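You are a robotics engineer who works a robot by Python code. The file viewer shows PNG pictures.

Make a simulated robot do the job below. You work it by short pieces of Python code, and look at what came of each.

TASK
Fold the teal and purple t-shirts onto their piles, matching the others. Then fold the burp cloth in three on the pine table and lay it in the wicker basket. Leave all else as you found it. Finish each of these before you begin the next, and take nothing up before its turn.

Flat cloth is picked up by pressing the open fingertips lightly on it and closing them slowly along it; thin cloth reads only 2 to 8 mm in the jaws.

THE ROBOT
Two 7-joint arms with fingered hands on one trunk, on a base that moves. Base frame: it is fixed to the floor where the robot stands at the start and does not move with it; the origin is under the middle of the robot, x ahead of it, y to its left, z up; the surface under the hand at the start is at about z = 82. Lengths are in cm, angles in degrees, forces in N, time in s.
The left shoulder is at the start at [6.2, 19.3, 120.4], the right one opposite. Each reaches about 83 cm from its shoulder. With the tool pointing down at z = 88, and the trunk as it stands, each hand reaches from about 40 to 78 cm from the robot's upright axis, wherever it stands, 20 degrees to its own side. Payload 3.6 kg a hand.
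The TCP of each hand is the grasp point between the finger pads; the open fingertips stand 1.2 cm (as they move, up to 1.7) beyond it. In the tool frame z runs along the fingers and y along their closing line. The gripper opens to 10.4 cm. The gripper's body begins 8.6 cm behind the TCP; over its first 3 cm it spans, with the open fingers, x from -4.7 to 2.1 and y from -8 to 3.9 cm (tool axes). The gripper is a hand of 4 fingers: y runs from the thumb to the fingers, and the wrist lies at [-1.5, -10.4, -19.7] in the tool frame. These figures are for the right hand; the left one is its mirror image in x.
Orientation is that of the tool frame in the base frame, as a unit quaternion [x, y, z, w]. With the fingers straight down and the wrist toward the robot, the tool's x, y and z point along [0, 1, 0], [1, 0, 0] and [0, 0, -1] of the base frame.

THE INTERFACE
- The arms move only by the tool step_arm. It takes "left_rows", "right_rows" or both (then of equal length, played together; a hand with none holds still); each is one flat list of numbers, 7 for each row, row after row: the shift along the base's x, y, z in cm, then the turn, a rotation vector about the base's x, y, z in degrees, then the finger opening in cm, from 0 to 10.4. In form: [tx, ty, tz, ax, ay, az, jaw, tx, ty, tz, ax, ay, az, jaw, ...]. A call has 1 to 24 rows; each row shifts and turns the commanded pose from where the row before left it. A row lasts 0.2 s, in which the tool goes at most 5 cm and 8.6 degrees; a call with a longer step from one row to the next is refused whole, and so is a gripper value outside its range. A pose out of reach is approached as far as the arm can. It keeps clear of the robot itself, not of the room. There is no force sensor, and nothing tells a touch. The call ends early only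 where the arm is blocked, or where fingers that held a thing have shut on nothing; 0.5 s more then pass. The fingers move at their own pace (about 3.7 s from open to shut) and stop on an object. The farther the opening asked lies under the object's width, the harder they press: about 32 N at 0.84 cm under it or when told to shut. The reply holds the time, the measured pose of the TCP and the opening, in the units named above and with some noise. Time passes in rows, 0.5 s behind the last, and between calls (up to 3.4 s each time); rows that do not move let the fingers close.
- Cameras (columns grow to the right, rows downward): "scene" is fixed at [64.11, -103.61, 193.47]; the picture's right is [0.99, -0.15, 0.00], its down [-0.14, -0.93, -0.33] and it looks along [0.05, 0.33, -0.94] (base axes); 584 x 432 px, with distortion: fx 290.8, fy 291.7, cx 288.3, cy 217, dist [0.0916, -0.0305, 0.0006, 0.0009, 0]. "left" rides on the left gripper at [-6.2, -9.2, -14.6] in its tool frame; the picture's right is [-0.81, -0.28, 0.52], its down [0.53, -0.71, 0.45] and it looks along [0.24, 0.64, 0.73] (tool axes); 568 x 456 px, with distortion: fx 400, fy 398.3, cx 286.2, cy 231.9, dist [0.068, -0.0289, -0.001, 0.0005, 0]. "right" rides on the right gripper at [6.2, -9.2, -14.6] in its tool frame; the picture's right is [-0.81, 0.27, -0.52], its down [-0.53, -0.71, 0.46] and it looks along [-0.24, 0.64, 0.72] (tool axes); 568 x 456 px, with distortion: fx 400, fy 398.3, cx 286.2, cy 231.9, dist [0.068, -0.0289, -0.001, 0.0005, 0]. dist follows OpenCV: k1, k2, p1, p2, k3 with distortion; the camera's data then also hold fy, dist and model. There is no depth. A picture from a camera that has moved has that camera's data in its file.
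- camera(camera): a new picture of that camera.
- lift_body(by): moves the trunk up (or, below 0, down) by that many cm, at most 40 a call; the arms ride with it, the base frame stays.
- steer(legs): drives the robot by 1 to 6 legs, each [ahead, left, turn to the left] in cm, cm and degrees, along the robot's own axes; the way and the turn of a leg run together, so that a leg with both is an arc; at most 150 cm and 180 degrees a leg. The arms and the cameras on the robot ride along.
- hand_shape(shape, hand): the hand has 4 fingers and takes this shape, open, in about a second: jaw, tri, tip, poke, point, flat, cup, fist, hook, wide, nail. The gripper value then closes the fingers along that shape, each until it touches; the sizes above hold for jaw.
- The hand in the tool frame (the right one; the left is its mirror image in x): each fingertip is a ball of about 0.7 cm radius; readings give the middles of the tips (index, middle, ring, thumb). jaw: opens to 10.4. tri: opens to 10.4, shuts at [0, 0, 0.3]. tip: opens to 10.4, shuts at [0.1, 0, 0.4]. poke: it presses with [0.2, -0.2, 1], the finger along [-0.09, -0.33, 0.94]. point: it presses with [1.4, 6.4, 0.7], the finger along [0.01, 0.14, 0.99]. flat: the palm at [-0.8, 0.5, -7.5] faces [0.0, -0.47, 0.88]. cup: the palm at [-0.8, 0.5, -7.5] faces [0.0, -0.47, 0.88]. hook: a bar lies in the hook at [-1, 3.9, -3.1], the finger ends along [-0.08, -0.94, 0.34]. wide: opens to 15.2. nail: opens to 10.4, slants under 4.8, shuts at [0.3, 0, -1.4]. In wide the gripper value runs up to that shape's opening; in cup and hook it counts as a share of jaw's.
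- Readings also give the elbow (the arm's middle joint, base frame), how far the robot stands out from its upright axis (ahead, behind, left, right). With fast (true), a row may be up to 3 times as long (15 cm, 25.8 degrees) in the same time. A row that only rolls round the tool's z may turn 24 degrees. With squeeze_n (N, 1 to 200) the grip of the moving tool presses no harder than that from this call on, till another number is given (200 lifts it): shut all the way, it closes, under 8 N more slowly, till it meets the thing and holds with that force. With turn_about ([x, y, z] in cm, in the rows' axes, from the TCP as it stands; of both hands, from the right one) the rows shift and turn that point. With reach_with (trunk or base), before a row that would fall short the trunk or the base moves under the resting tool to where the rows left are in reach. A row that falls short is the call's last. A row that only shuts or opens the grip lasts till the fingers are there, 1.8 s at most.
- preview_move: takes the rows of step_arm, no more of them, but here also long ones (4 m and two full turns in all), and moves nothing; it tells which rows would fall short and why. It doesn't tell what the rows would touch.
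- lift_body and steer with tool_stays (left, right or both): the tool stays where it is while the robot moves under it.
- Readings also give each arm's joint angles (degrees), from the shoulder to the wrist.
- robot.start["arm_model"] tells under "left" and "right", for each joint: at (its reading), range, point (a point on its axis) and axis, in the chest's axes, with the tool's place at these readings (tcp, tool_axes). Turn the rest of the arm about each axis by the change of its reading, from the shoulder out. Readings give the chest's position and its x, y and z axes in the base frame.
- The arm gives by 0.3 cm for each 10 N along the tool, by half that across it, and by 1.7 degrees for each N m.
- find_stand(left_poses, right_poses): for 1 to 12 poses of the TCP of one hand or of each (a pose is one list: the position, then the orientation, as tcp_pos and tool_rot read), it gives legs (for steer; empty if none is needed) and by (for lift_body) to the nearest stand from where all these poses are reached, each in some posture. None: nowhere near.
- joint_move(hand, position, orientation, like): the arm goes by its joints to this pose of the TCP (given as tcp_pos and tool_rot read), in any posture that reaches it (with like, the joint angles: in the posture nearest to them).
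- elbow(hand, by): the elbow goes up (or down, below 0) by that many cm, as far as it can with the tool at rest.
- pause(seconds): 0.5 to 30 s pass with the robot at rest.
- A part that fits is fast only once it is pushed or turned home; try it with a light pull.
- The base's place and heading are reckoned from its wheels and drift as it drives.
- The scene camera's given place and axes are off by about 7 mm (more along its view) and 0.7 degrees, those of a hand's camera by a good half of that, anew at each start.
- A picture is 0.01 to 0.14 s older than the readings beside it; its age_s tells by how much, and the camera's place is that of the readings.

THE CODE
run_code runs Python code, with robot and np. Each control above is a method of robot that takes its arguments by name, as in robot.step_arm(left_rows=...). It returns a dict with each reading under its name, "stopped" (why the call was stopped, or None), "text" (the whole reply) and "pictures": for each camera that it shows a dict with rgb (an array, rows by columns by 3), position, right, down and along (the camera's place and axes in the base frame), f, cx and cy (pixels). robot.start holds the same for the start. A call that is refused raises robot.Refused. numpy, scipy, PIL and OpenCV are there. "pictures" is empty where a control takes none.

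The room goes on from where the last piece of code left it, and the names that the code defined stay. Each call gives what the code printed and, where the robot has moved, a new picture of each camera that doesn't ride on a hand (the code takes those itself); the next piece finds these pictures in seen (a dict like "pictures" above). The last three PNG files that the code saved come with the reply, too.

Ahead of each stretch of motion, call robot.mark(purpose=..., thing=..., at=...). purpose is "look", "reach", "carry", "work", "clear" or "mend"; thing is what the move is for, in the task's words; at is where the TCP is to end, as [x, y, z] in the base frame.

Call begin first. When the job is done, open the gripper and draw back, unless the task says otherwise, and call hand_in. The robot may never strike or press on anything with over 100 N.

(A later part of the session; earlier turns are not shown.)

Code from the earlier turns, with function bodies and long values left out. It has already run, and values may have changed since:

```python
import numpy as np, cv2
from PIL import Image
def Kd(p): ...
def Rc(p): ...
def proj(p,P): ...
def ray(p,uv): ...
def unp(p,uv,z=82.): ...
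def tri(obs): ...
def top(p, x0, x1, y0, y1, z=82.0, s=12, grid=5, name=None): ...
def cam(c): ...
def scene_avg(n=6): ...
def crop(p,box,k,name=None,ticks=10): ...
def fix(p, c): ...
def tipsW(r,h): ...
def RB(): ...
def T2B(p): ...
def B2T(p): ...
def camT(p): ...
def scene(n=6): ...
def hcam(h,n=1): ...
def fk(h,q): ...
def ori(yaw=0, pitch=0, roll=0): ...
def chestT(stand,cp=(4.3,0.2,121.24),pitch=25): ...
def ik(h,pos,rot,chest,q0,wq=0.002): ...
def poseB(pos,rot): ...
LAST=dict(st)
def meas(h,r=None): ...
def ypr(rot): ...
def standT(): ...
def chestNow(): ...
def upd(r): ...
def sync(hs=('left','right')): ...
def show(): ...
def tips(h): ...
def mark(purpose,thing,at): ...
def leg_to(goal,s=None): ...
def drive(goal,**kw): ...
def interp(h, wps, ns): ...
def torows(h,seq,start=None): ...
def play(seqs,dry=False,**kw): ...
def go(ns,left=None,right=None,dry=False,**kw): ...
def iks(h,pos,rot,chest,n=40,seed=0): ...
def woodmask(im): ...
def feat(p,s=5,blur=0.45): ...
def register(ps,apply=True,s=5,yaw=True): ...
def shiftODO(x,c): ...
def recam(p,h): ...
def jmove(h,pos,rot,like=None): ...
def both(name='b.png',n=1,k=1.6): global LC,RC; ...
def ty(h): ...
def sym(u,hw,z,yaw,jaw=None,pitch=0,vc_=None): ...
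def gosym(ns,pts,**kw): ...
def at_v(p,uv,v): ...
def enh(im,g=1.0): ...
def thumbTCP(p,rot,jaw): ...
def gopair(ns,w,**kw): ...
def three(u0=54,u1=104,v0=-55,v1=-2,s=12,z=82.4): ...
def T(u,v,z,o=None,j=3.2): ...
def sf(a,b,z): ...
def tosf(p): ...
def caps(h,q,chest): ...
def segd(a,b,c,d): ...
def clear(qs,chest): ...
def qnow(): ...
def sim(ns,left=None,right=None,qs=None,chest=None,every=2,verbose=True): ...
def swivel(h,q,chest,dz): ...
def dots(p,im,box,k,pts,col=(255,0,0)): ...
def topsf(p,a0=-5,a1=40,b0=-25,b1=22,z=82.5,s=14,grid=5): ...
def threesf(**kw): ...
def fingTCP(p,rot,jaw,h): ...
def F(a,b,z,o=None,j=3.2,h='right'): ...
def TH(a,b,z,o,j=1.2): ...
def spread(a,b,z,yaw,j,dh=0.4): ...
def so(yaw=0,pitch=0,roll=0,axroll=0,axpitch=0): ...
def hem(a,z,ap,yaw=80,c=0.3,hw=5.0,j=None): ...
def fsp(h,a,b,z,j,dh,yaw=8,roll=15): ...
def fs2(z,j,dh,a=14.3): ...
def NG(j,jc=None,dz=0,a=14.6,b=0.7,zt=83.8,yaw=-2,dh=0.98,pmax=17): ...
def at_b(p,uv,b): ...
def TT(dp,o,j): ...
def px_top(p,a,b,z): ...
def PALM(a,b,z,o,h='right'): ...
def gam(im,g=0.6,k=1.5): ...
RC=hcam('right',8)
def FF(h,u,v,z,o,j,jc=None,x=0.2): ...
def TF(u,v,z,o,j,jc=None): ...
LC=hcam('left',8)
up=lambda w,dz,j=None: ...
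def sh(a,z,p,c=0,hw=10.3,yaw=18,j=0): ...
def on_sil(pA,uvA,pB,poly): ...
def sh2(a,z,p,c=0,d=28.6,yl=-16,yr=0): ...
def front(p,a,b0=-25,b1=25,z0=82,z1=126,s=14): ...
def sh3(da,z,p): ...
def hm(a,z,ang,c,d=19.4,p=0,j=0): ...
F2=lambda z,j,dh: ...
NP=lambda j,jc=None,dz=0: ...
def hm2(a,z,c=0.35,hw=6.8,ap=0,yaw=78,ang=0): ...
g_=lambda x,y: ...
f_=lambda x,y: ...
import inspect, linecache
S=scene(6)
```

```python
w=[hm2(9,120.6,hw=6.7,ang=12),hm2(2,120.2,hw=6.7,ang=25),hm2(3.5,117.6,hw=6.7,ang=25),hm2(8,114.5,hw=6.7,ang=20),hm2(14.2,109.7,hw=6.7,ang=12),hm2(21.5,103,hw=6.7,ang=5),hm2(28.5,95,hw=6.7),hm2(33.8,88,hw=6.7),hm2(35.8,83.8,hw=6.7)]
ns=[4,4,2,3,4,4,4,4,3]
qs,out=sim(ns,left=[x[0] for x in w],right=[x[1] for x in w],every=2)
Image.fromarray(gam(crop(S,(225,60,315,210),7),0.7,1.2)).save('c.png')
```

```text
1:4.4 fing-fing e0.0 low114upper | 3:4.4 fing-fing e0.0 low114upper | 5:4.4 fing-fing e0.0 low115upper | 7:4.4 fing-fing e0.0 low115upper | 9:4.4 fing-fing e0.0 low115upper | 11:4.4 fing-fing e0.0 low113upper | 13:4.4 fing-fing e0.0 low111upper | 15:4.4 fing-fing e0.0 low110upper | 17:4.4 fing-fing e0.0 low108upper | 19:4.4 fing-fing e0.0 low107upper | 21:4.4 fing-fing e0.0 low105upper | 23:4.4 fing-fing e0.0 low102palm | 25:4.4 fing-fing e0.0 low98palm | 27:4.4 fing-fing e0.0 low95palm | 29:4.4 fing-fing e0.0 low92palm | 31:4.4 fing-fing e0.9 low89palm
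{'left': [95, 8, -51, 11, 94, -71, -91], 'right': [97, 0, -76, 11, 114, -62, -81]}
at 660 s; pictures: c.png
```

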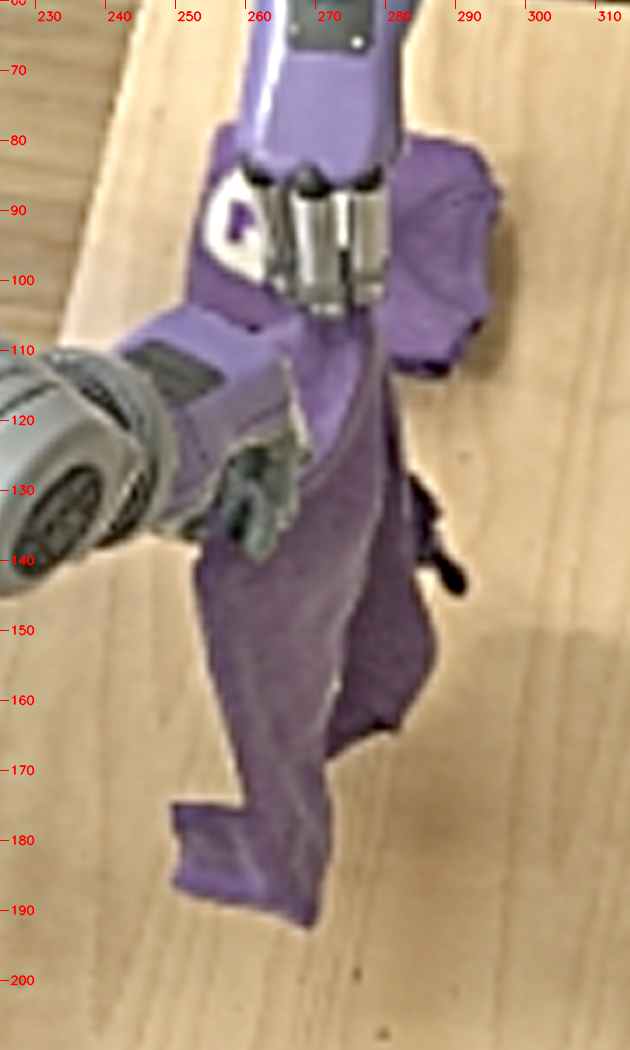

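```python
w=[hm2(8,120.7,hw=6.7,ang=14),hm2(-0.5,120.4,hw=6.7,ang=28)]
ns=[5,6]
qs,out=sim(ns,left=[x[0] for x in w],right=[x[1] for x in w],every=2)
assert max(o_[4] for o_ in out)<0.3 and min(o_[1] for o_ in out)>2
mark('mend','purple t-shirt',sf(-0.5,0.35,120.4))
gopair(ns,w)
S=scene(6); both('b.png',2)
Image.fromarray(gam(crop(S,(190,60,300,210),7),0.7,1.2)).save('c.png')
```

```text
0:4.4 fing-fing e0.0 low113upper | 2:4.4 fing-fing e0.0 low114upper | 4:4.4 fing-fing e0.0 low114upper | 6:4.4 fing-fing e0.0 low115upper | 8:4.4 fing-fing e0.0 low115upper | 10:4.3 fing-fing e0.4 low115upper
{'left': [115, 59, -30, 144, 116, -91, 41], 'right': [129, 40, -68, 116, 129, -73, -21]}
Traceback (most recent call last):
  File "code220", line 5, in <module>
    assert max(o_[4] for o_ in out)<0.3 and min(o_[1] for o_ in out)>2
           ^^^^^^^^^^^^^^^^^^^^^^^^^^^^^^^^^^^^^^^^^^^^^^^^^^^^^^^^^^^
AssertionError
at 660 s; pictures: none, as the robot has not moved
```

```python
w=[hm2(9,120.7,hw=6.7,ang=13),hm2(1.2,120.4,c=-0.6,hw=6.7,ang=26)]
ns=[5,6]
qs,out=sim(ns,left=[x[0] for x in w],right=[x[1] for x in w],every=2)
assert max(o_[4] for o_ in out)<0.3 and min(o_[1] for o_ in out)>2
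mark('mend','purple t-shirt',sf(1.2,-0.6,120.4))
gopair(ns,w)
S=scene(6); both('b.png',2)
Image.fromarray(gam(crop(S,(190,60,300,210),7),0.7,1.2)).save('c.png')
```

```text
0:4.4 fing-fing e0.0 low114upper | 2:4.5 fing-fing e0.0 low114upper | 4:4.4 fing-fing e0.0 low114upper | 6:4.3 fing-fing e0.0 low115upper | 8:4.3 fing-fing e0.0 low115upper | 10:4.4 fing-fing e0.0 low115upper
{'left': [114, 58, -33, 142, 112, -90, 38], 'right': [128, 41, -69, 114, 129, -74, -22]}
left [ 57.36 -17.07 120.32] [-60.9   3.9  -0.4] jaw 0.38 err [ 0.01 -0.09 -0.08] q [114, 58, -34, 142, 112, -90, 38] elb [ 58.  17. 123.]
right [ 61.18 -29.8  120.33] [94.6  3.7 -0.1] jaw 0.21 err [-0.04  0.01 -0.07] q [129, 41, -69, 115, 129, -74, -22] elb [ 53. -66. 128.]
stand [ 28.1 -23.9  -7.7] chest [ 32.3 -24.5 121.2] t 662.5
at 664 s; pictures: scene, b.png, c.png
```

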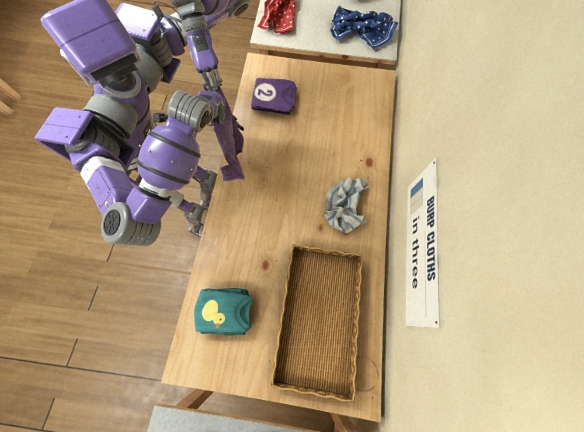

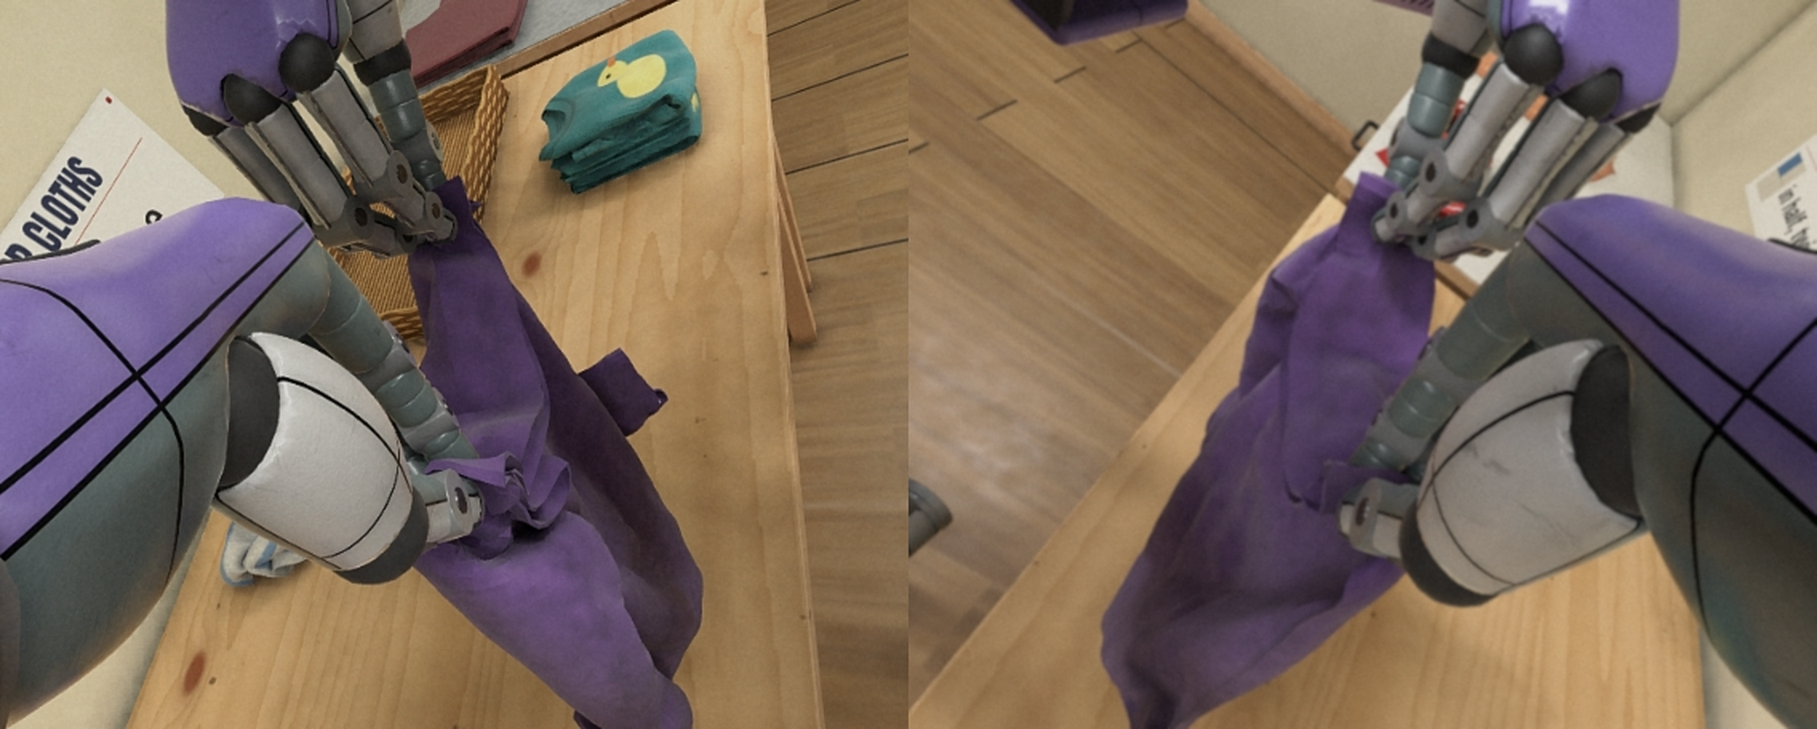

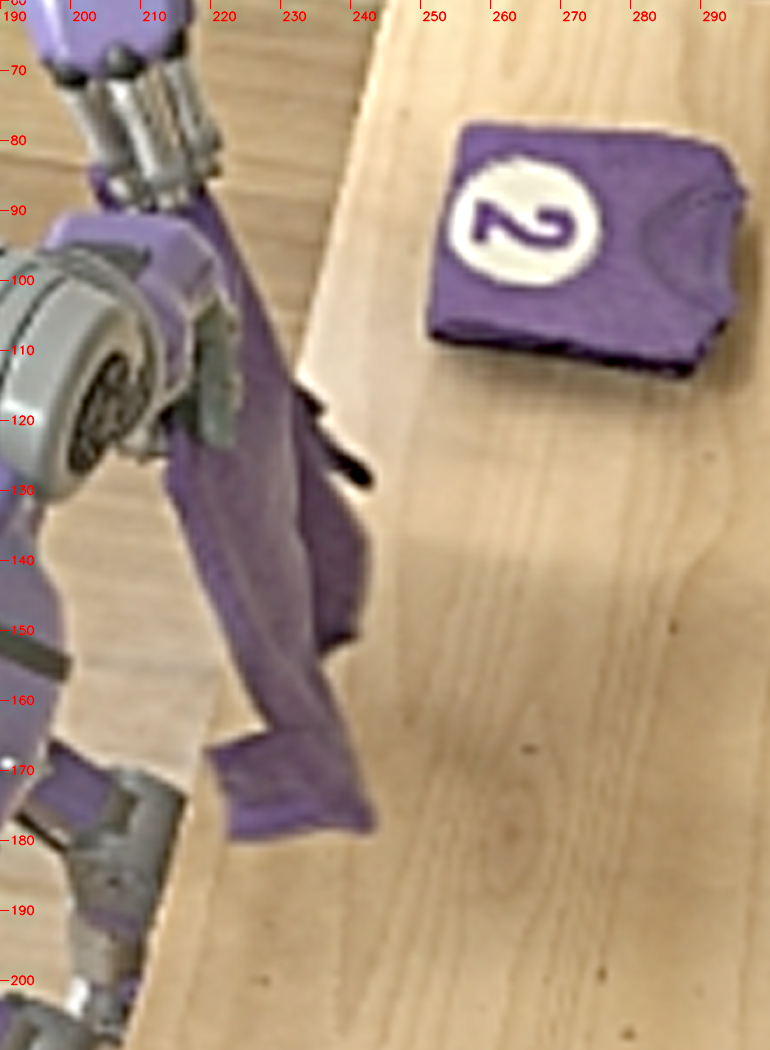

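```python
w=[hm2(2.6,117.6,c=-0.6,hw=6.7,ang=26),hm2(7.0,114.3,c=-1.0,hw=6.7,ang=24),hm2(13.6,109.3,c=-1.0,hw=6.7,ang=17),hm2(20.5,102.8,c=-0.5,hw=6.7,ang=9)]
ns=[3,4,5,5]
qs,out=sim(ns,left=[x[0] for x in w],right=[x[1] for x in w],every=3)
assert max(o_[4] for o_ in out)<0.3 and min(o_[1] for o_ in out)>2
mark('mend','purple t-shirt',sf(35.5,0.35,83.8))
gopair(ns,w)
S=scene(6); both('b.png',2)
Image.fromarray(gam(crop(S,(200,80,310,210),7),0.7,1.2)).save('c.png')
```

```text
1:4.4 fing-fing e0.0 low115upper | 4:4.4 fing-fing e0.0 low114upper | 7:4.4 fing-fing e0.0 low112upper | 10:4.4 fing-fing e0.0 low110upper | 13:4.4 fing-fing e0.0 low108upper | 16:4.4 fing-fing e0.0 low106upper
{'left': [87, 48, -50, 106, 91, -74, -21], 'right': [111, 37, -82, 92, 110, -61, -36]}
left [ 78.41 -19.76 102.69] [-77.9   3.9  -0.1] jaw 0.36 err [ 0.04 -0.07 -0.11] q [86, 47, -48, 106, 90, -75, -20] elb [ 60.  13. 111.]
right [ 78.27 -33.09 102.73] [77.6  3.9  0.2] jaw 0.03 err [-0.06 -0.01 -0.07] q [111, 37, -82, 92, 110, -61, -35] elb [ 56. -64. 119.]
stand [ 28.1 -23.9  -7.7] chest [ 32.2 -24.5 121.2] t 668.1
at 668 s; pictures: scene, b.png, c.png
```

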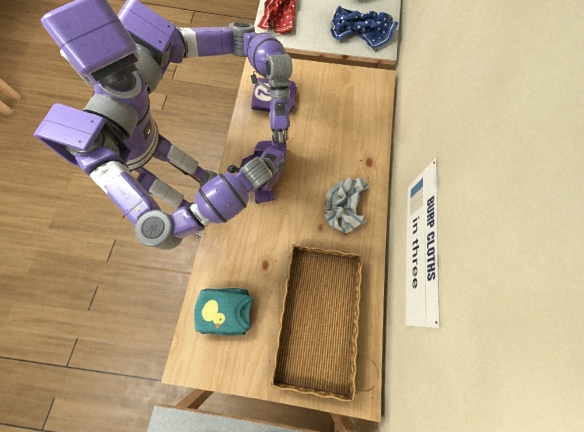

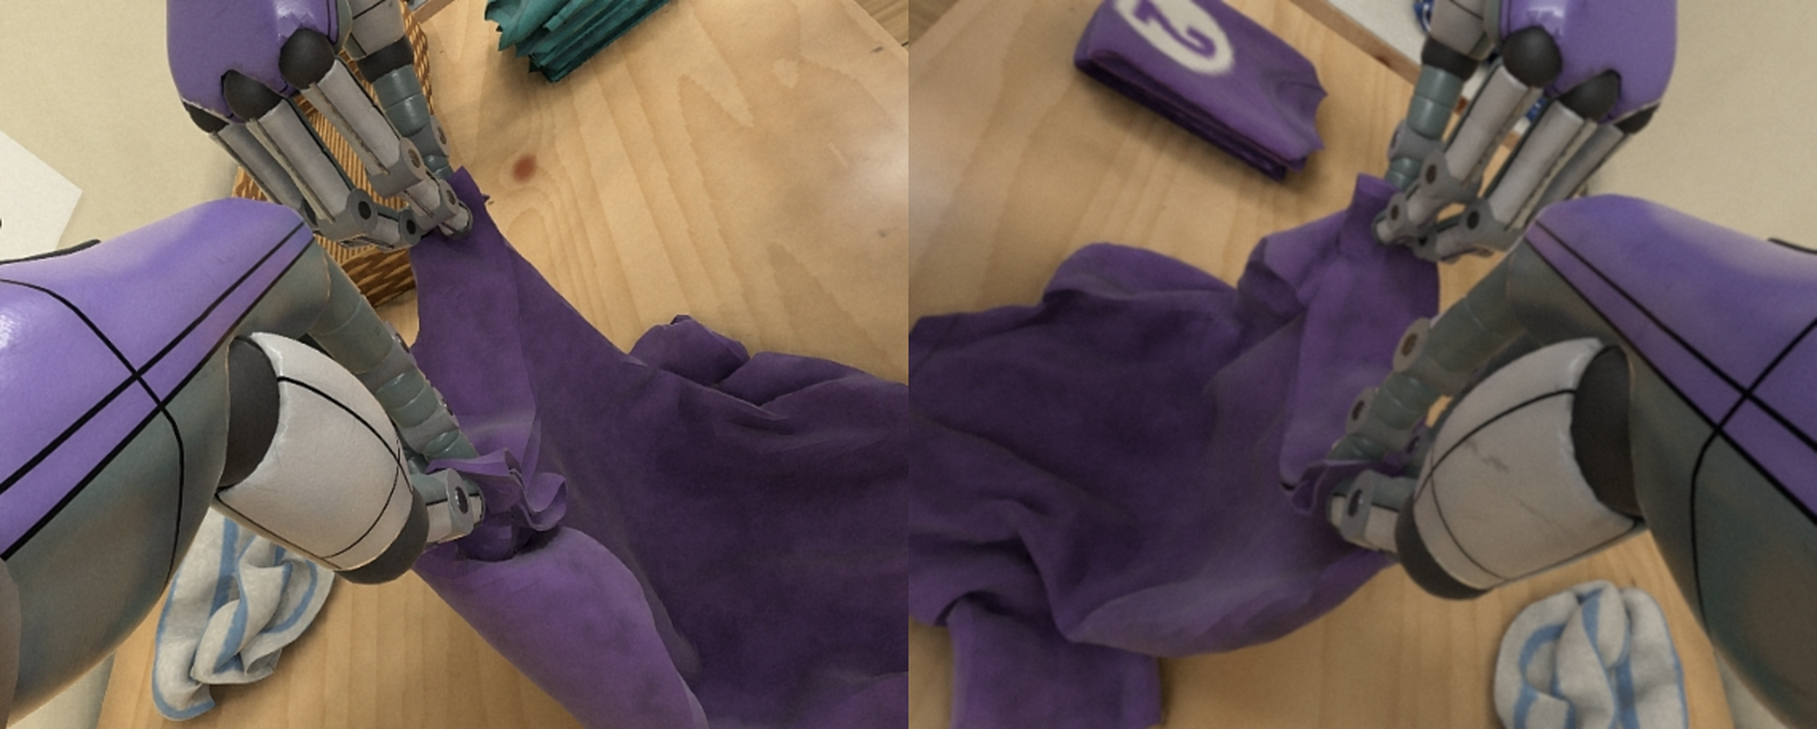

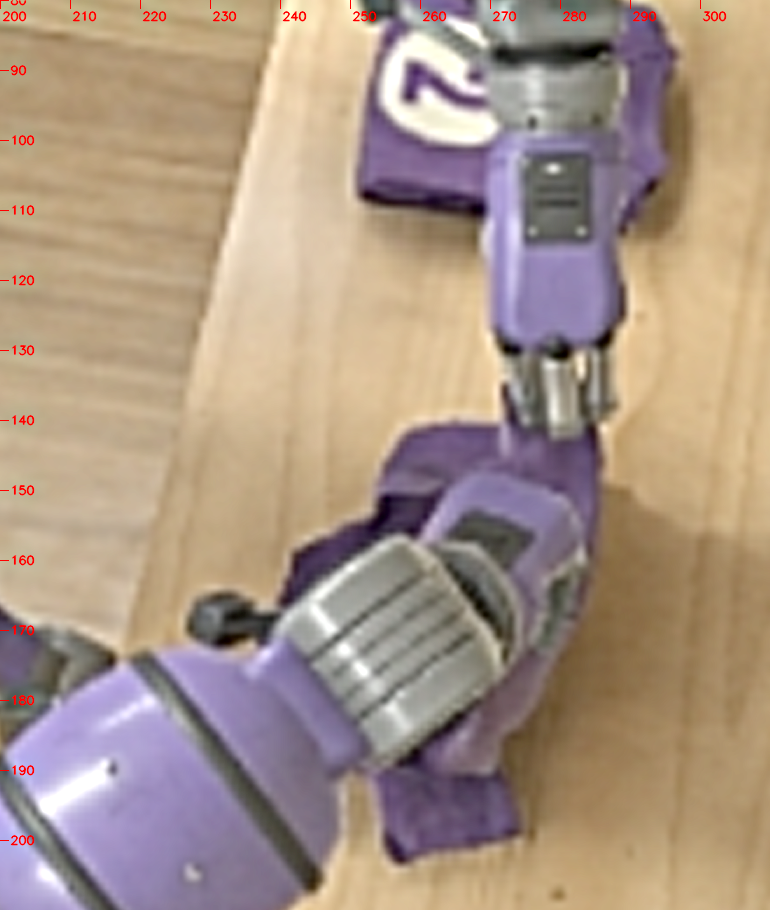

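```python
ims=[gam(topsf(p_,-6,36,-24,20,z=83,s=14),0.65,1.2) for p_ in (LC,RC,S)]
Image.fromarray(np.hstack(ims)).save('t.png')
```

```text
at 668 s; pictures: t.png
```

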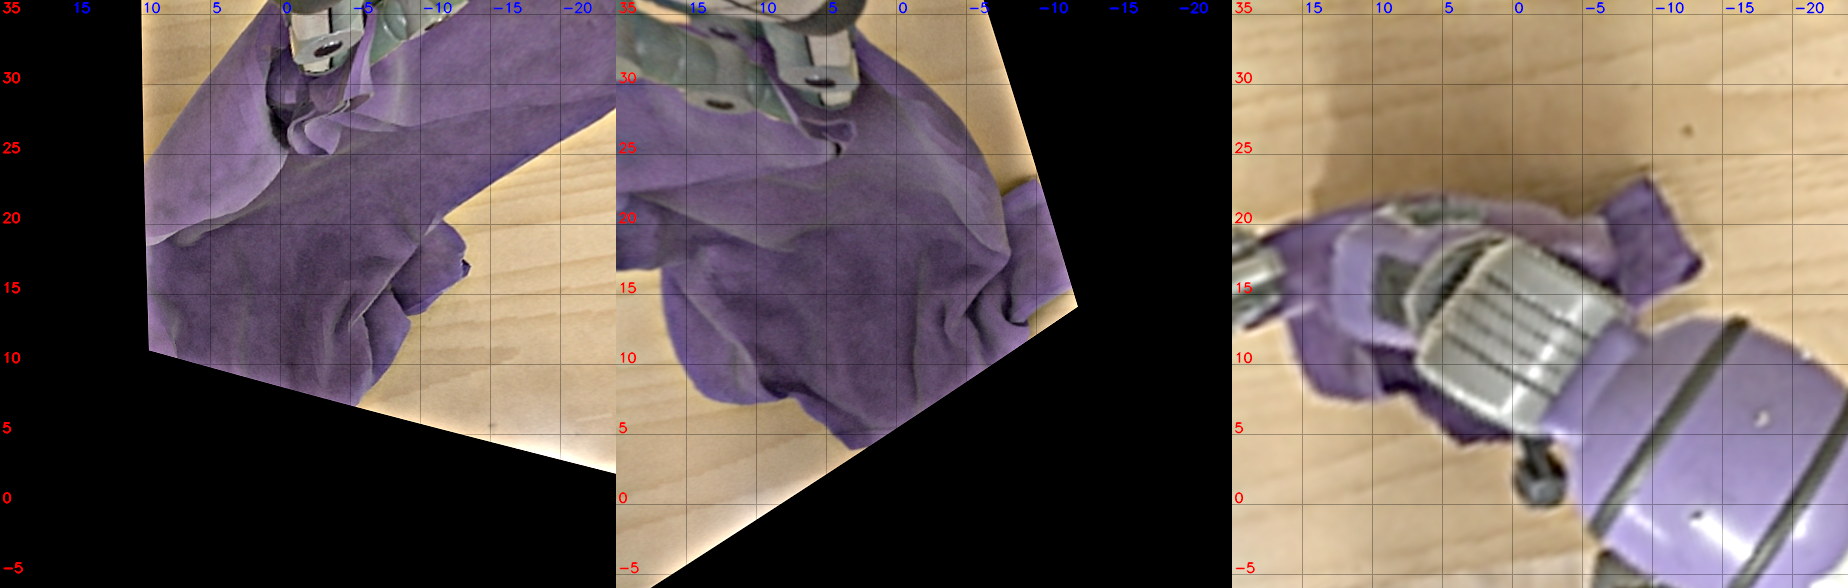

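```python
w=[hm2(28.5,95.3,c=0.8,hw=6.7,ang=3,ap=4),hm2(35.2,88.2,c=1.6,hw=6.7,ap=11),hm2(38.3,84.0,c=1.8,hw=6.7,ap=14)]
ns=[5,5,4]
qs,out=sim(ns,left=[x[0] for x in w],right=[x[1] for x in w],every=3)
assert max(o_[4] for o_ in out)<0.3 and min(o_[1] for o_ in out)>2
mark('mend','purple t-shirt',sf(38.3,1.8,84))
gopair(ns,w)
S=scene(6); both('b.png',2)
ims=[gam(topsf(p_,-2,46,-22,22,z=83,s=13),0.65,1.2) for p_ in (LC,RC,S)]
Image.fromarray(np.hstack(ims)).save('t.png')
print({k:v for k,v in LAST.items() if 'stand' in k or 'out' in k})
```

```text
1:4.4 fing-fing e0.0 low104upper | 4:4.4 fing-fing e0.0 low101palm | 7:4.4 fing-fing e0.0 low96palm | 10:4.4 fing-fing e0.0 low92palm | 13:4.4 fing-fing e0.0 low89palm
{'left': [90, 13, -48, 22, 93, -63, -97], 'right': [93, 8, -77, 32, 109, -46, -78]}
left [ 97.36 -20.42  84.01] [-88.2   6.6  13.4] jaw 0.22 err [ 0.   -0.07  0.01] q [90, 12, -47, 20, 93, -63, -97] elb [ 66.  -5. 109.]
right [ 95.22 -33.53  83.97] [ 69.9   6.7 -13.7] jaw 0.04 err [ 0.    0.05 -0.03] q [93, 8, -76, 32, 108, -46, -77] elb [ 60. -49. 109.]
stand [ 28.1 -23.9  -7.7] chest [ 32.2 -24.5 121.2] t 671.9
{'stands out': [72.0, 26.0, 34.0, 28.0], "left joints allow a turn about the tool's z of": [0.0, -160.0], "right joints allow a turn about the tool's z of": [10.0, 0.0], 'left hand out of reach, approached as far as the arm can': 'row 14 (row 14: joint 4 at its end (1 is at the shoulder); short by 1.9 cm and 3.0 degrees)', 'right hand out of reach, approached as far as the arm can': "row 8 (row 8: the arm would meet the robot's body; short by 0.5 cm and 0.0 degrees)"}
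at 672 s; pictures: scene, b.png, t.png
```

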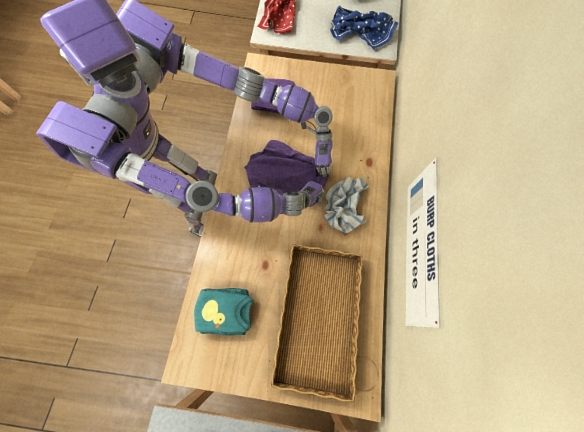

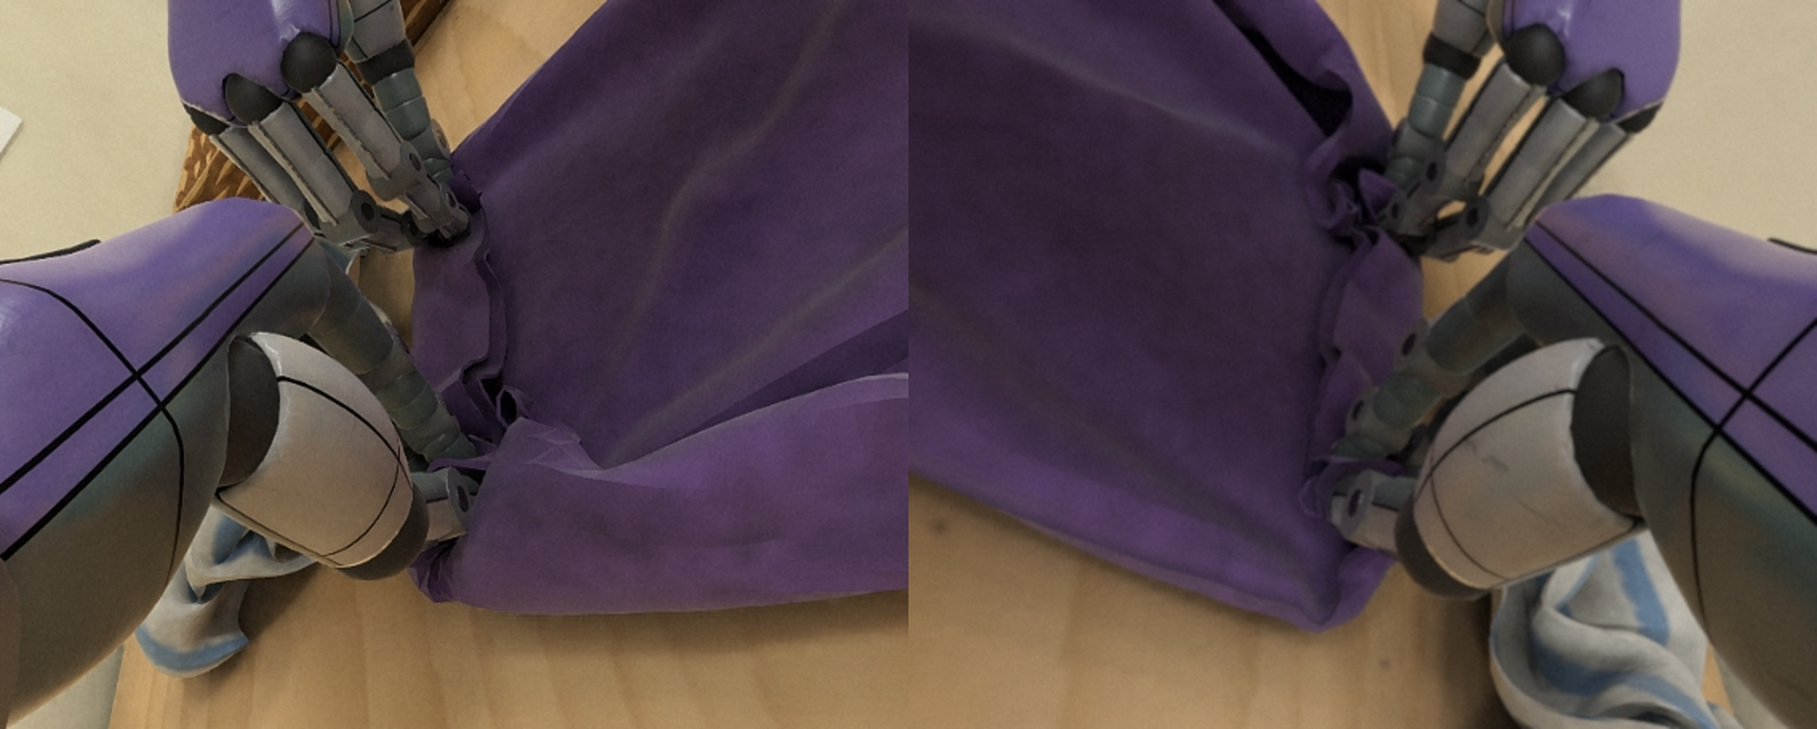

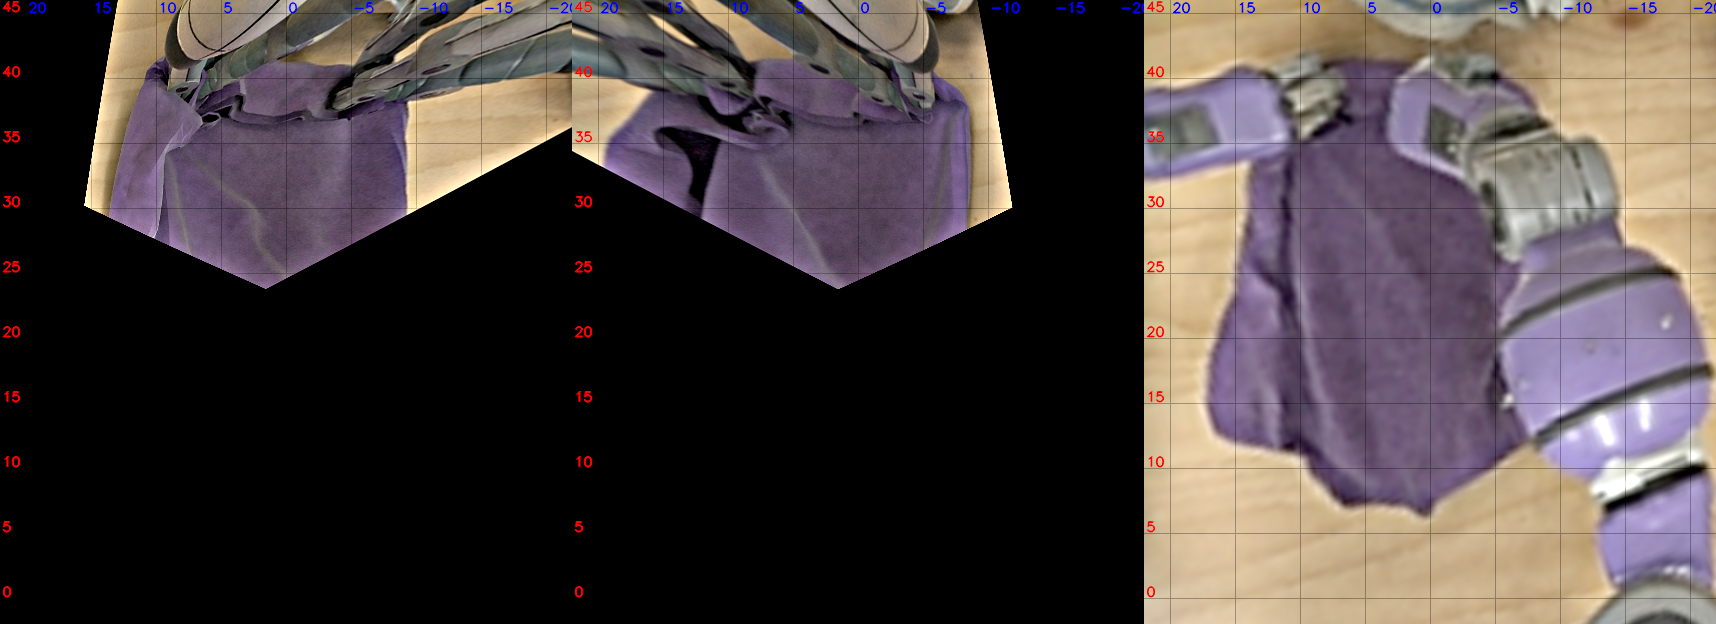

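```python
def hm3(a,z,c,hw,ap,j,yaw=78):
    l_,r_=hm2(a,z,c=c,hw=hw,ap=ap,yaw=yaw); return (l_[0],l_[1],j),(r_[0],r_[1],j)
w=[hm3(38.5,84.0,1.8,7.1,14,1.6),hm3(38.9,84.8,1.8,7.6,16,3.2),hm3(38.5,89.5,1.8,8.5,14,3.6),
   ((sf(24,19,101),so(-50,8,0,0,0),4),(sf(24,-16,101),so(50,8,0,0,0),4))]
ns=[3,3,4,7]
qs,out=sim(ns,left=[x[0] for x in w],right=[x[1] for x in w],every=3)
assert max(o_[4] for o_ in out)<0.3 and min(o_[1] for o_ in out)>1
mark('clear','purple t-shirt',sf(24,-16,101))
gopair(ns,w)
S=scene(6); both('b.png',2)
ims=[gam(topsf(p_,-2,48,-22,24,z=83,s=13),0.65,1.2) for p_ in (LC,RC,S)]
Image.fromarray(np.hstack(ims)).save('t.png')
```

```text
1:4.9 fing-fing e0.0 low89palm | 4:5.9 fing-fing e0.0 low90palm | 7:7.0 fing-fing e0.0 low92palm | 10:9.3 fing-fing e0.0 low96palm | 13:16.7 fing-fing e0.0 low101palm | 16:27.5 upper-upper e0.0 low106upper
{'left': [78, 60, -41, 97, 92, -65, -25], 'right': [106, 55, -81, 109, 82, -48, 6]}
left [ 84.87  -7.76 100.95] [-59.2   7.9  -0.2] jaw 3.99 err [-0.06 -0.06 -0.05] q [79, 61, -44, 97, 93, -64, -25] elb [ 55.  18. 112.]
right [ 79.25 -42.22 100.98] [40.3  7.9  0.1] jaw 3.94 err [-0.08  0.02 -0.02] q [112, 56, -89, 109, 83, -45, 7] elb [ 48. -70. 120.]
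stand [ 28.1 -23.9  -7.7] chest [ 32.2 -24.5 121.3] t 675.8
at 676 s; pictures: scene, b.png, t.png
```

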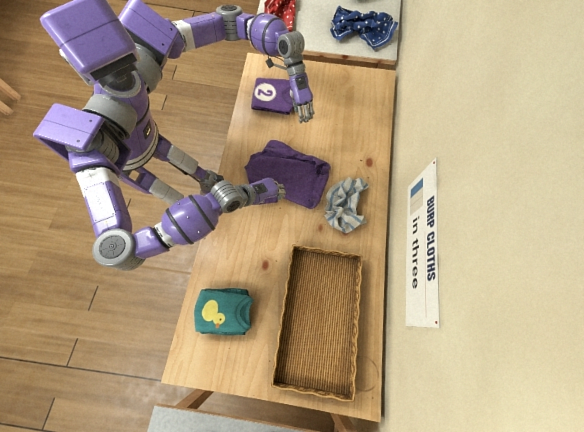

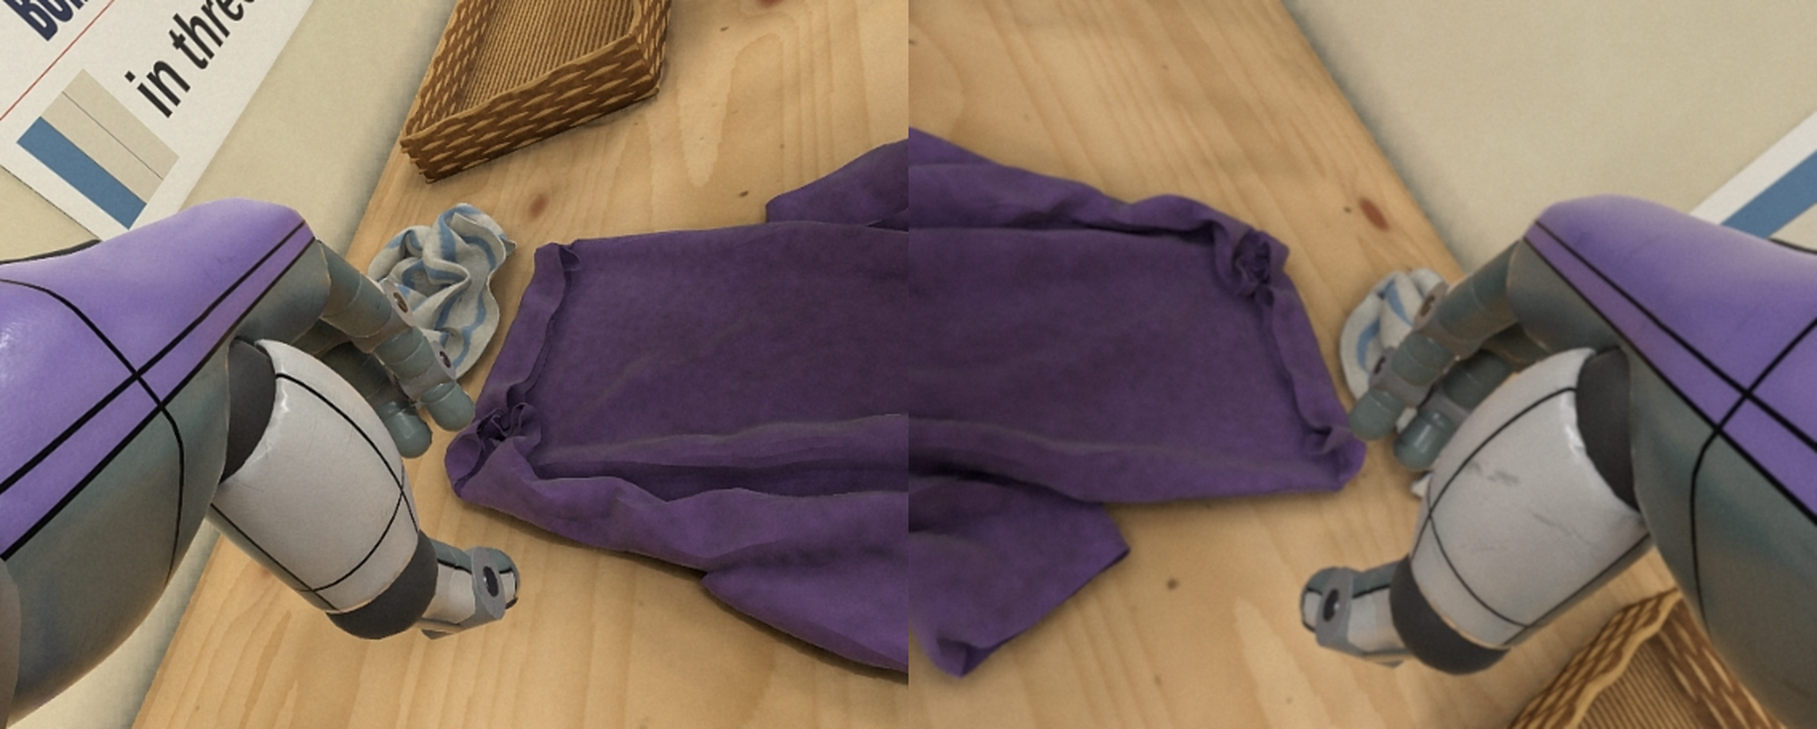

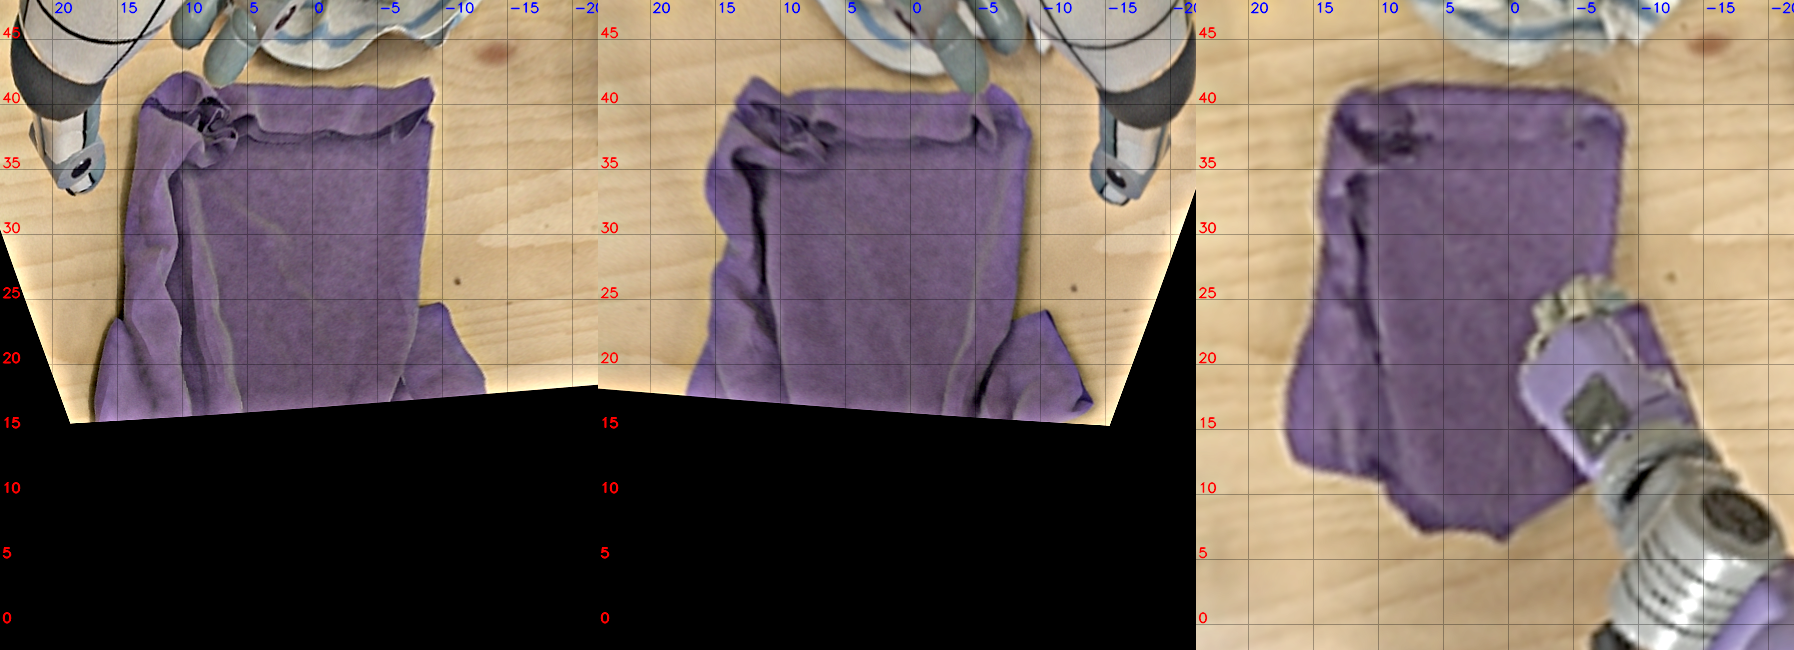

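```python
Lw=[(sf(11,14,96),so(-35,6,0,0,0),4)]; Rw=[(sf(12,-12,96),so(35,6,0,0,0),4)]
ns=[7]
qs,out=sim(ns,left=Lw,right=Rw,every=3)
assert max(o_[4] for o_ in out)<0.3 and min(o_[1] for o_ in out)>1
mark('reach','purple t-shirt',sf(12,-12,96))
go(ns,left=Lw,right=Rw)
S=scene(6); both('b.png',3)
ims=[gam(topsf(p_,-2,44,-20,24,z=83,s=13),0.65,1.2) for p_ in (LC,RC,S)]
Image.fromarray(np.hstack(ims)).save('t.png')
```

```text
0:26.8 fing-fing e0.0 low106palm | 3:23.4 fing-fing e0.0 low103palm | 6:20.0 fing-fing e0.0 low101palm
{'left': [61, 78, -46, 136, 61, -50, 23], 'right': [100, 55, -88, 139, 41, -63, 58]}
left [ 71.3  -10.68  95.96] [-43.9   6.1  -0.5] jaw 3.99 err [ 0.01 -0.13 -0.04] q [61, 78, -46, 136, 61, -50, 24] elb [ 47.  23. 115.]
right [ 68.16 -36.33  96.01] [25.3  5.9  0.2] jaw 3.95 err [0.04 0.05 0.01] q [105, 55, -93, 138, 41, -62, 61] elb [ 48. -70. 117.]
stand [ 28.1 -23.9  -7.7] chest [ 32.3 -24.5 121.3] t 677.7
at 678 s; pictures: scene, b.png, t.png
```

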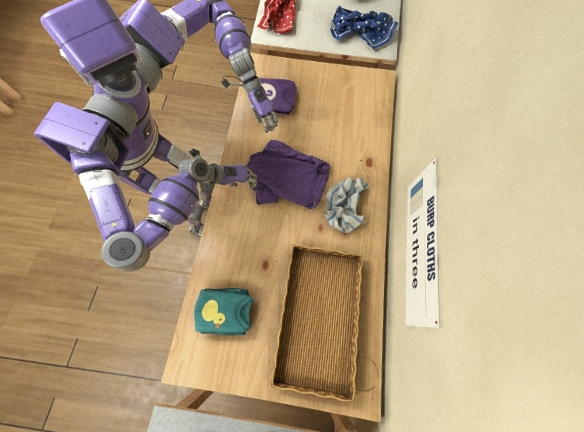

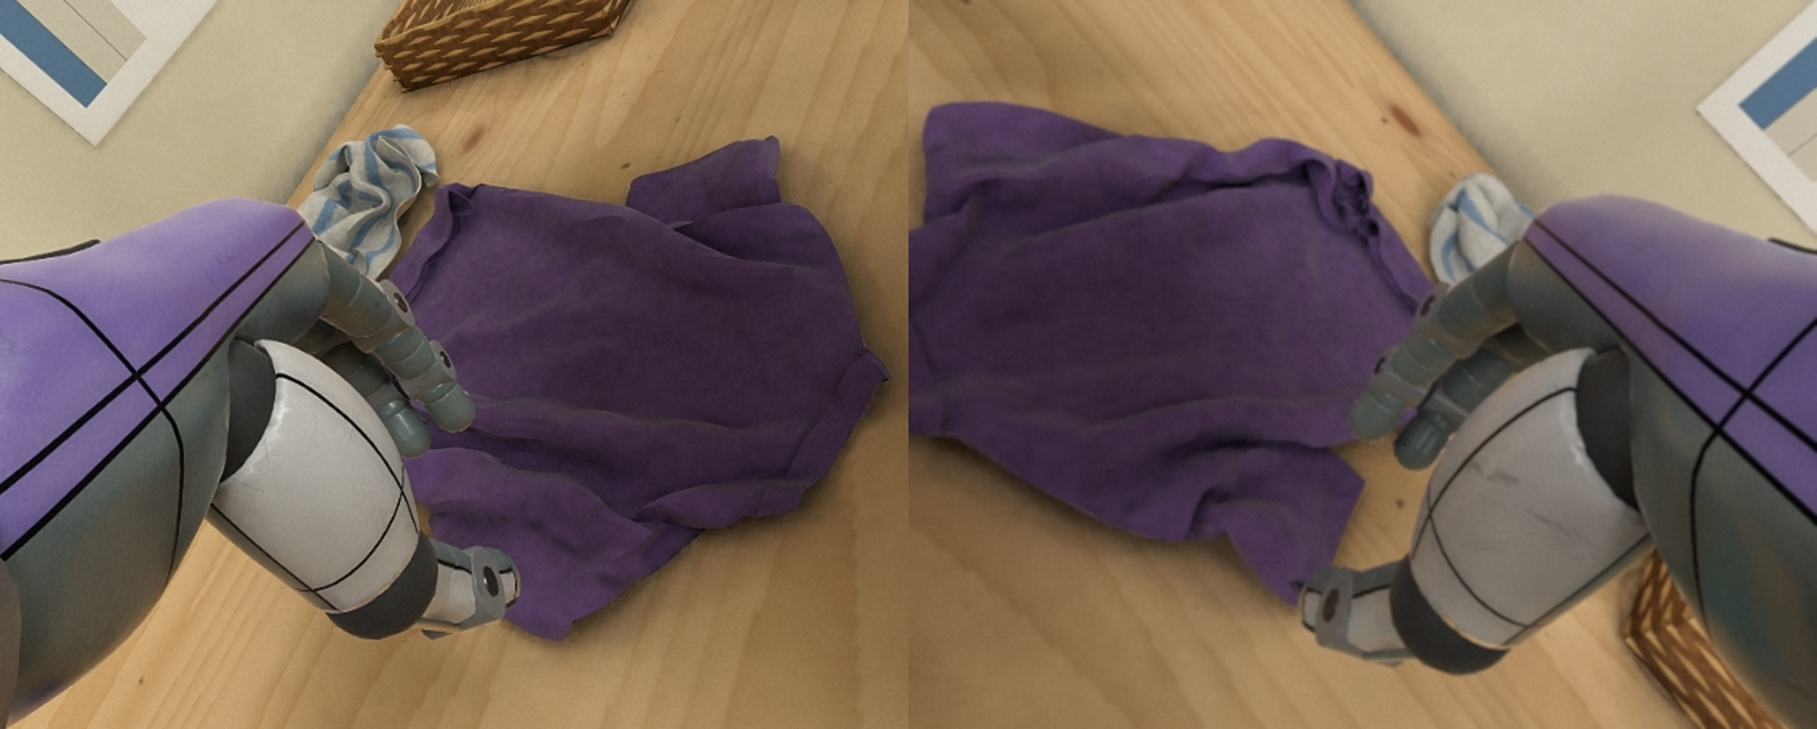

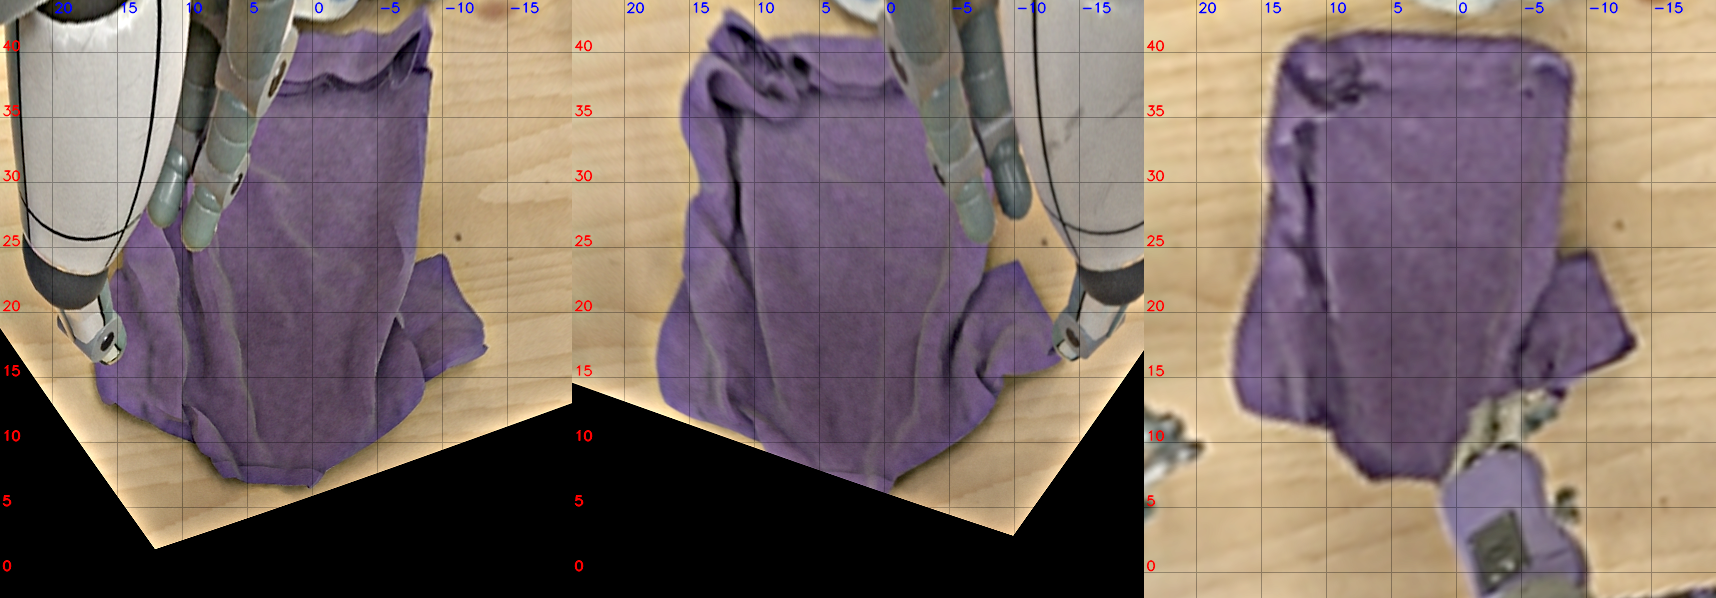

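```python
ims=[gam(topsf(LC,3,26,2,22,z=82.8,s=30,grid=2),0.6,1.4),gam(topsf(RC,3,26,2,22,z=82.8,s=30,grid=2),0.6,1.4),gam(topsf(RC,3,26,-16,3,z=82.8,s=30,grid=2),0.6,1.4)]
Image.fromarray(np.hstack(ims)).save('t.png')
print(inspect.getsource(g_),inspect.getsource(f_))
for nm,l_,r_ in [('Lcorner',(560,640),(930,105)),('Lpleat',(700,535),(925,228)),('Rshoulder',(810,208),(1165,540)),('Rcufflow',(632,178),(1362,482))]:
    X,e=tri([(LC,np.array(l_)/1.6),(RC,(np.array(r_)-[909,0])/1.6)]); print(nm,tosf(X),round(X[2],1),e)
```

```text
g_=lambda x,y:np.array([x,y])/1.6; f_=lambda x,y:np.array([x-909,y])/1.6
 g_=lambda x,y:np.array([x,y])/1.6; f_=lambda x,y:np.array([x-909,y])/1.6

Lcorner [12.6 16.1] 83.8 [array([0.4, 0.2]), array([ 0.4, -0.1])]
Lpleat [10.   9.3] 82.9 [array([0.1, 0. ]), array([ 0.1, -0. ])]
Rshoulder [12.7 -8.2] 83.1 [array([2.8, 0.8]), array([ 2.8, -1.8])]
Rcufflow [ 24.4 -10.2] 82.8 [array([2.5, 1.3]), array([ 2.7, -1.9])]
at 678 s; pictures: t.png
```

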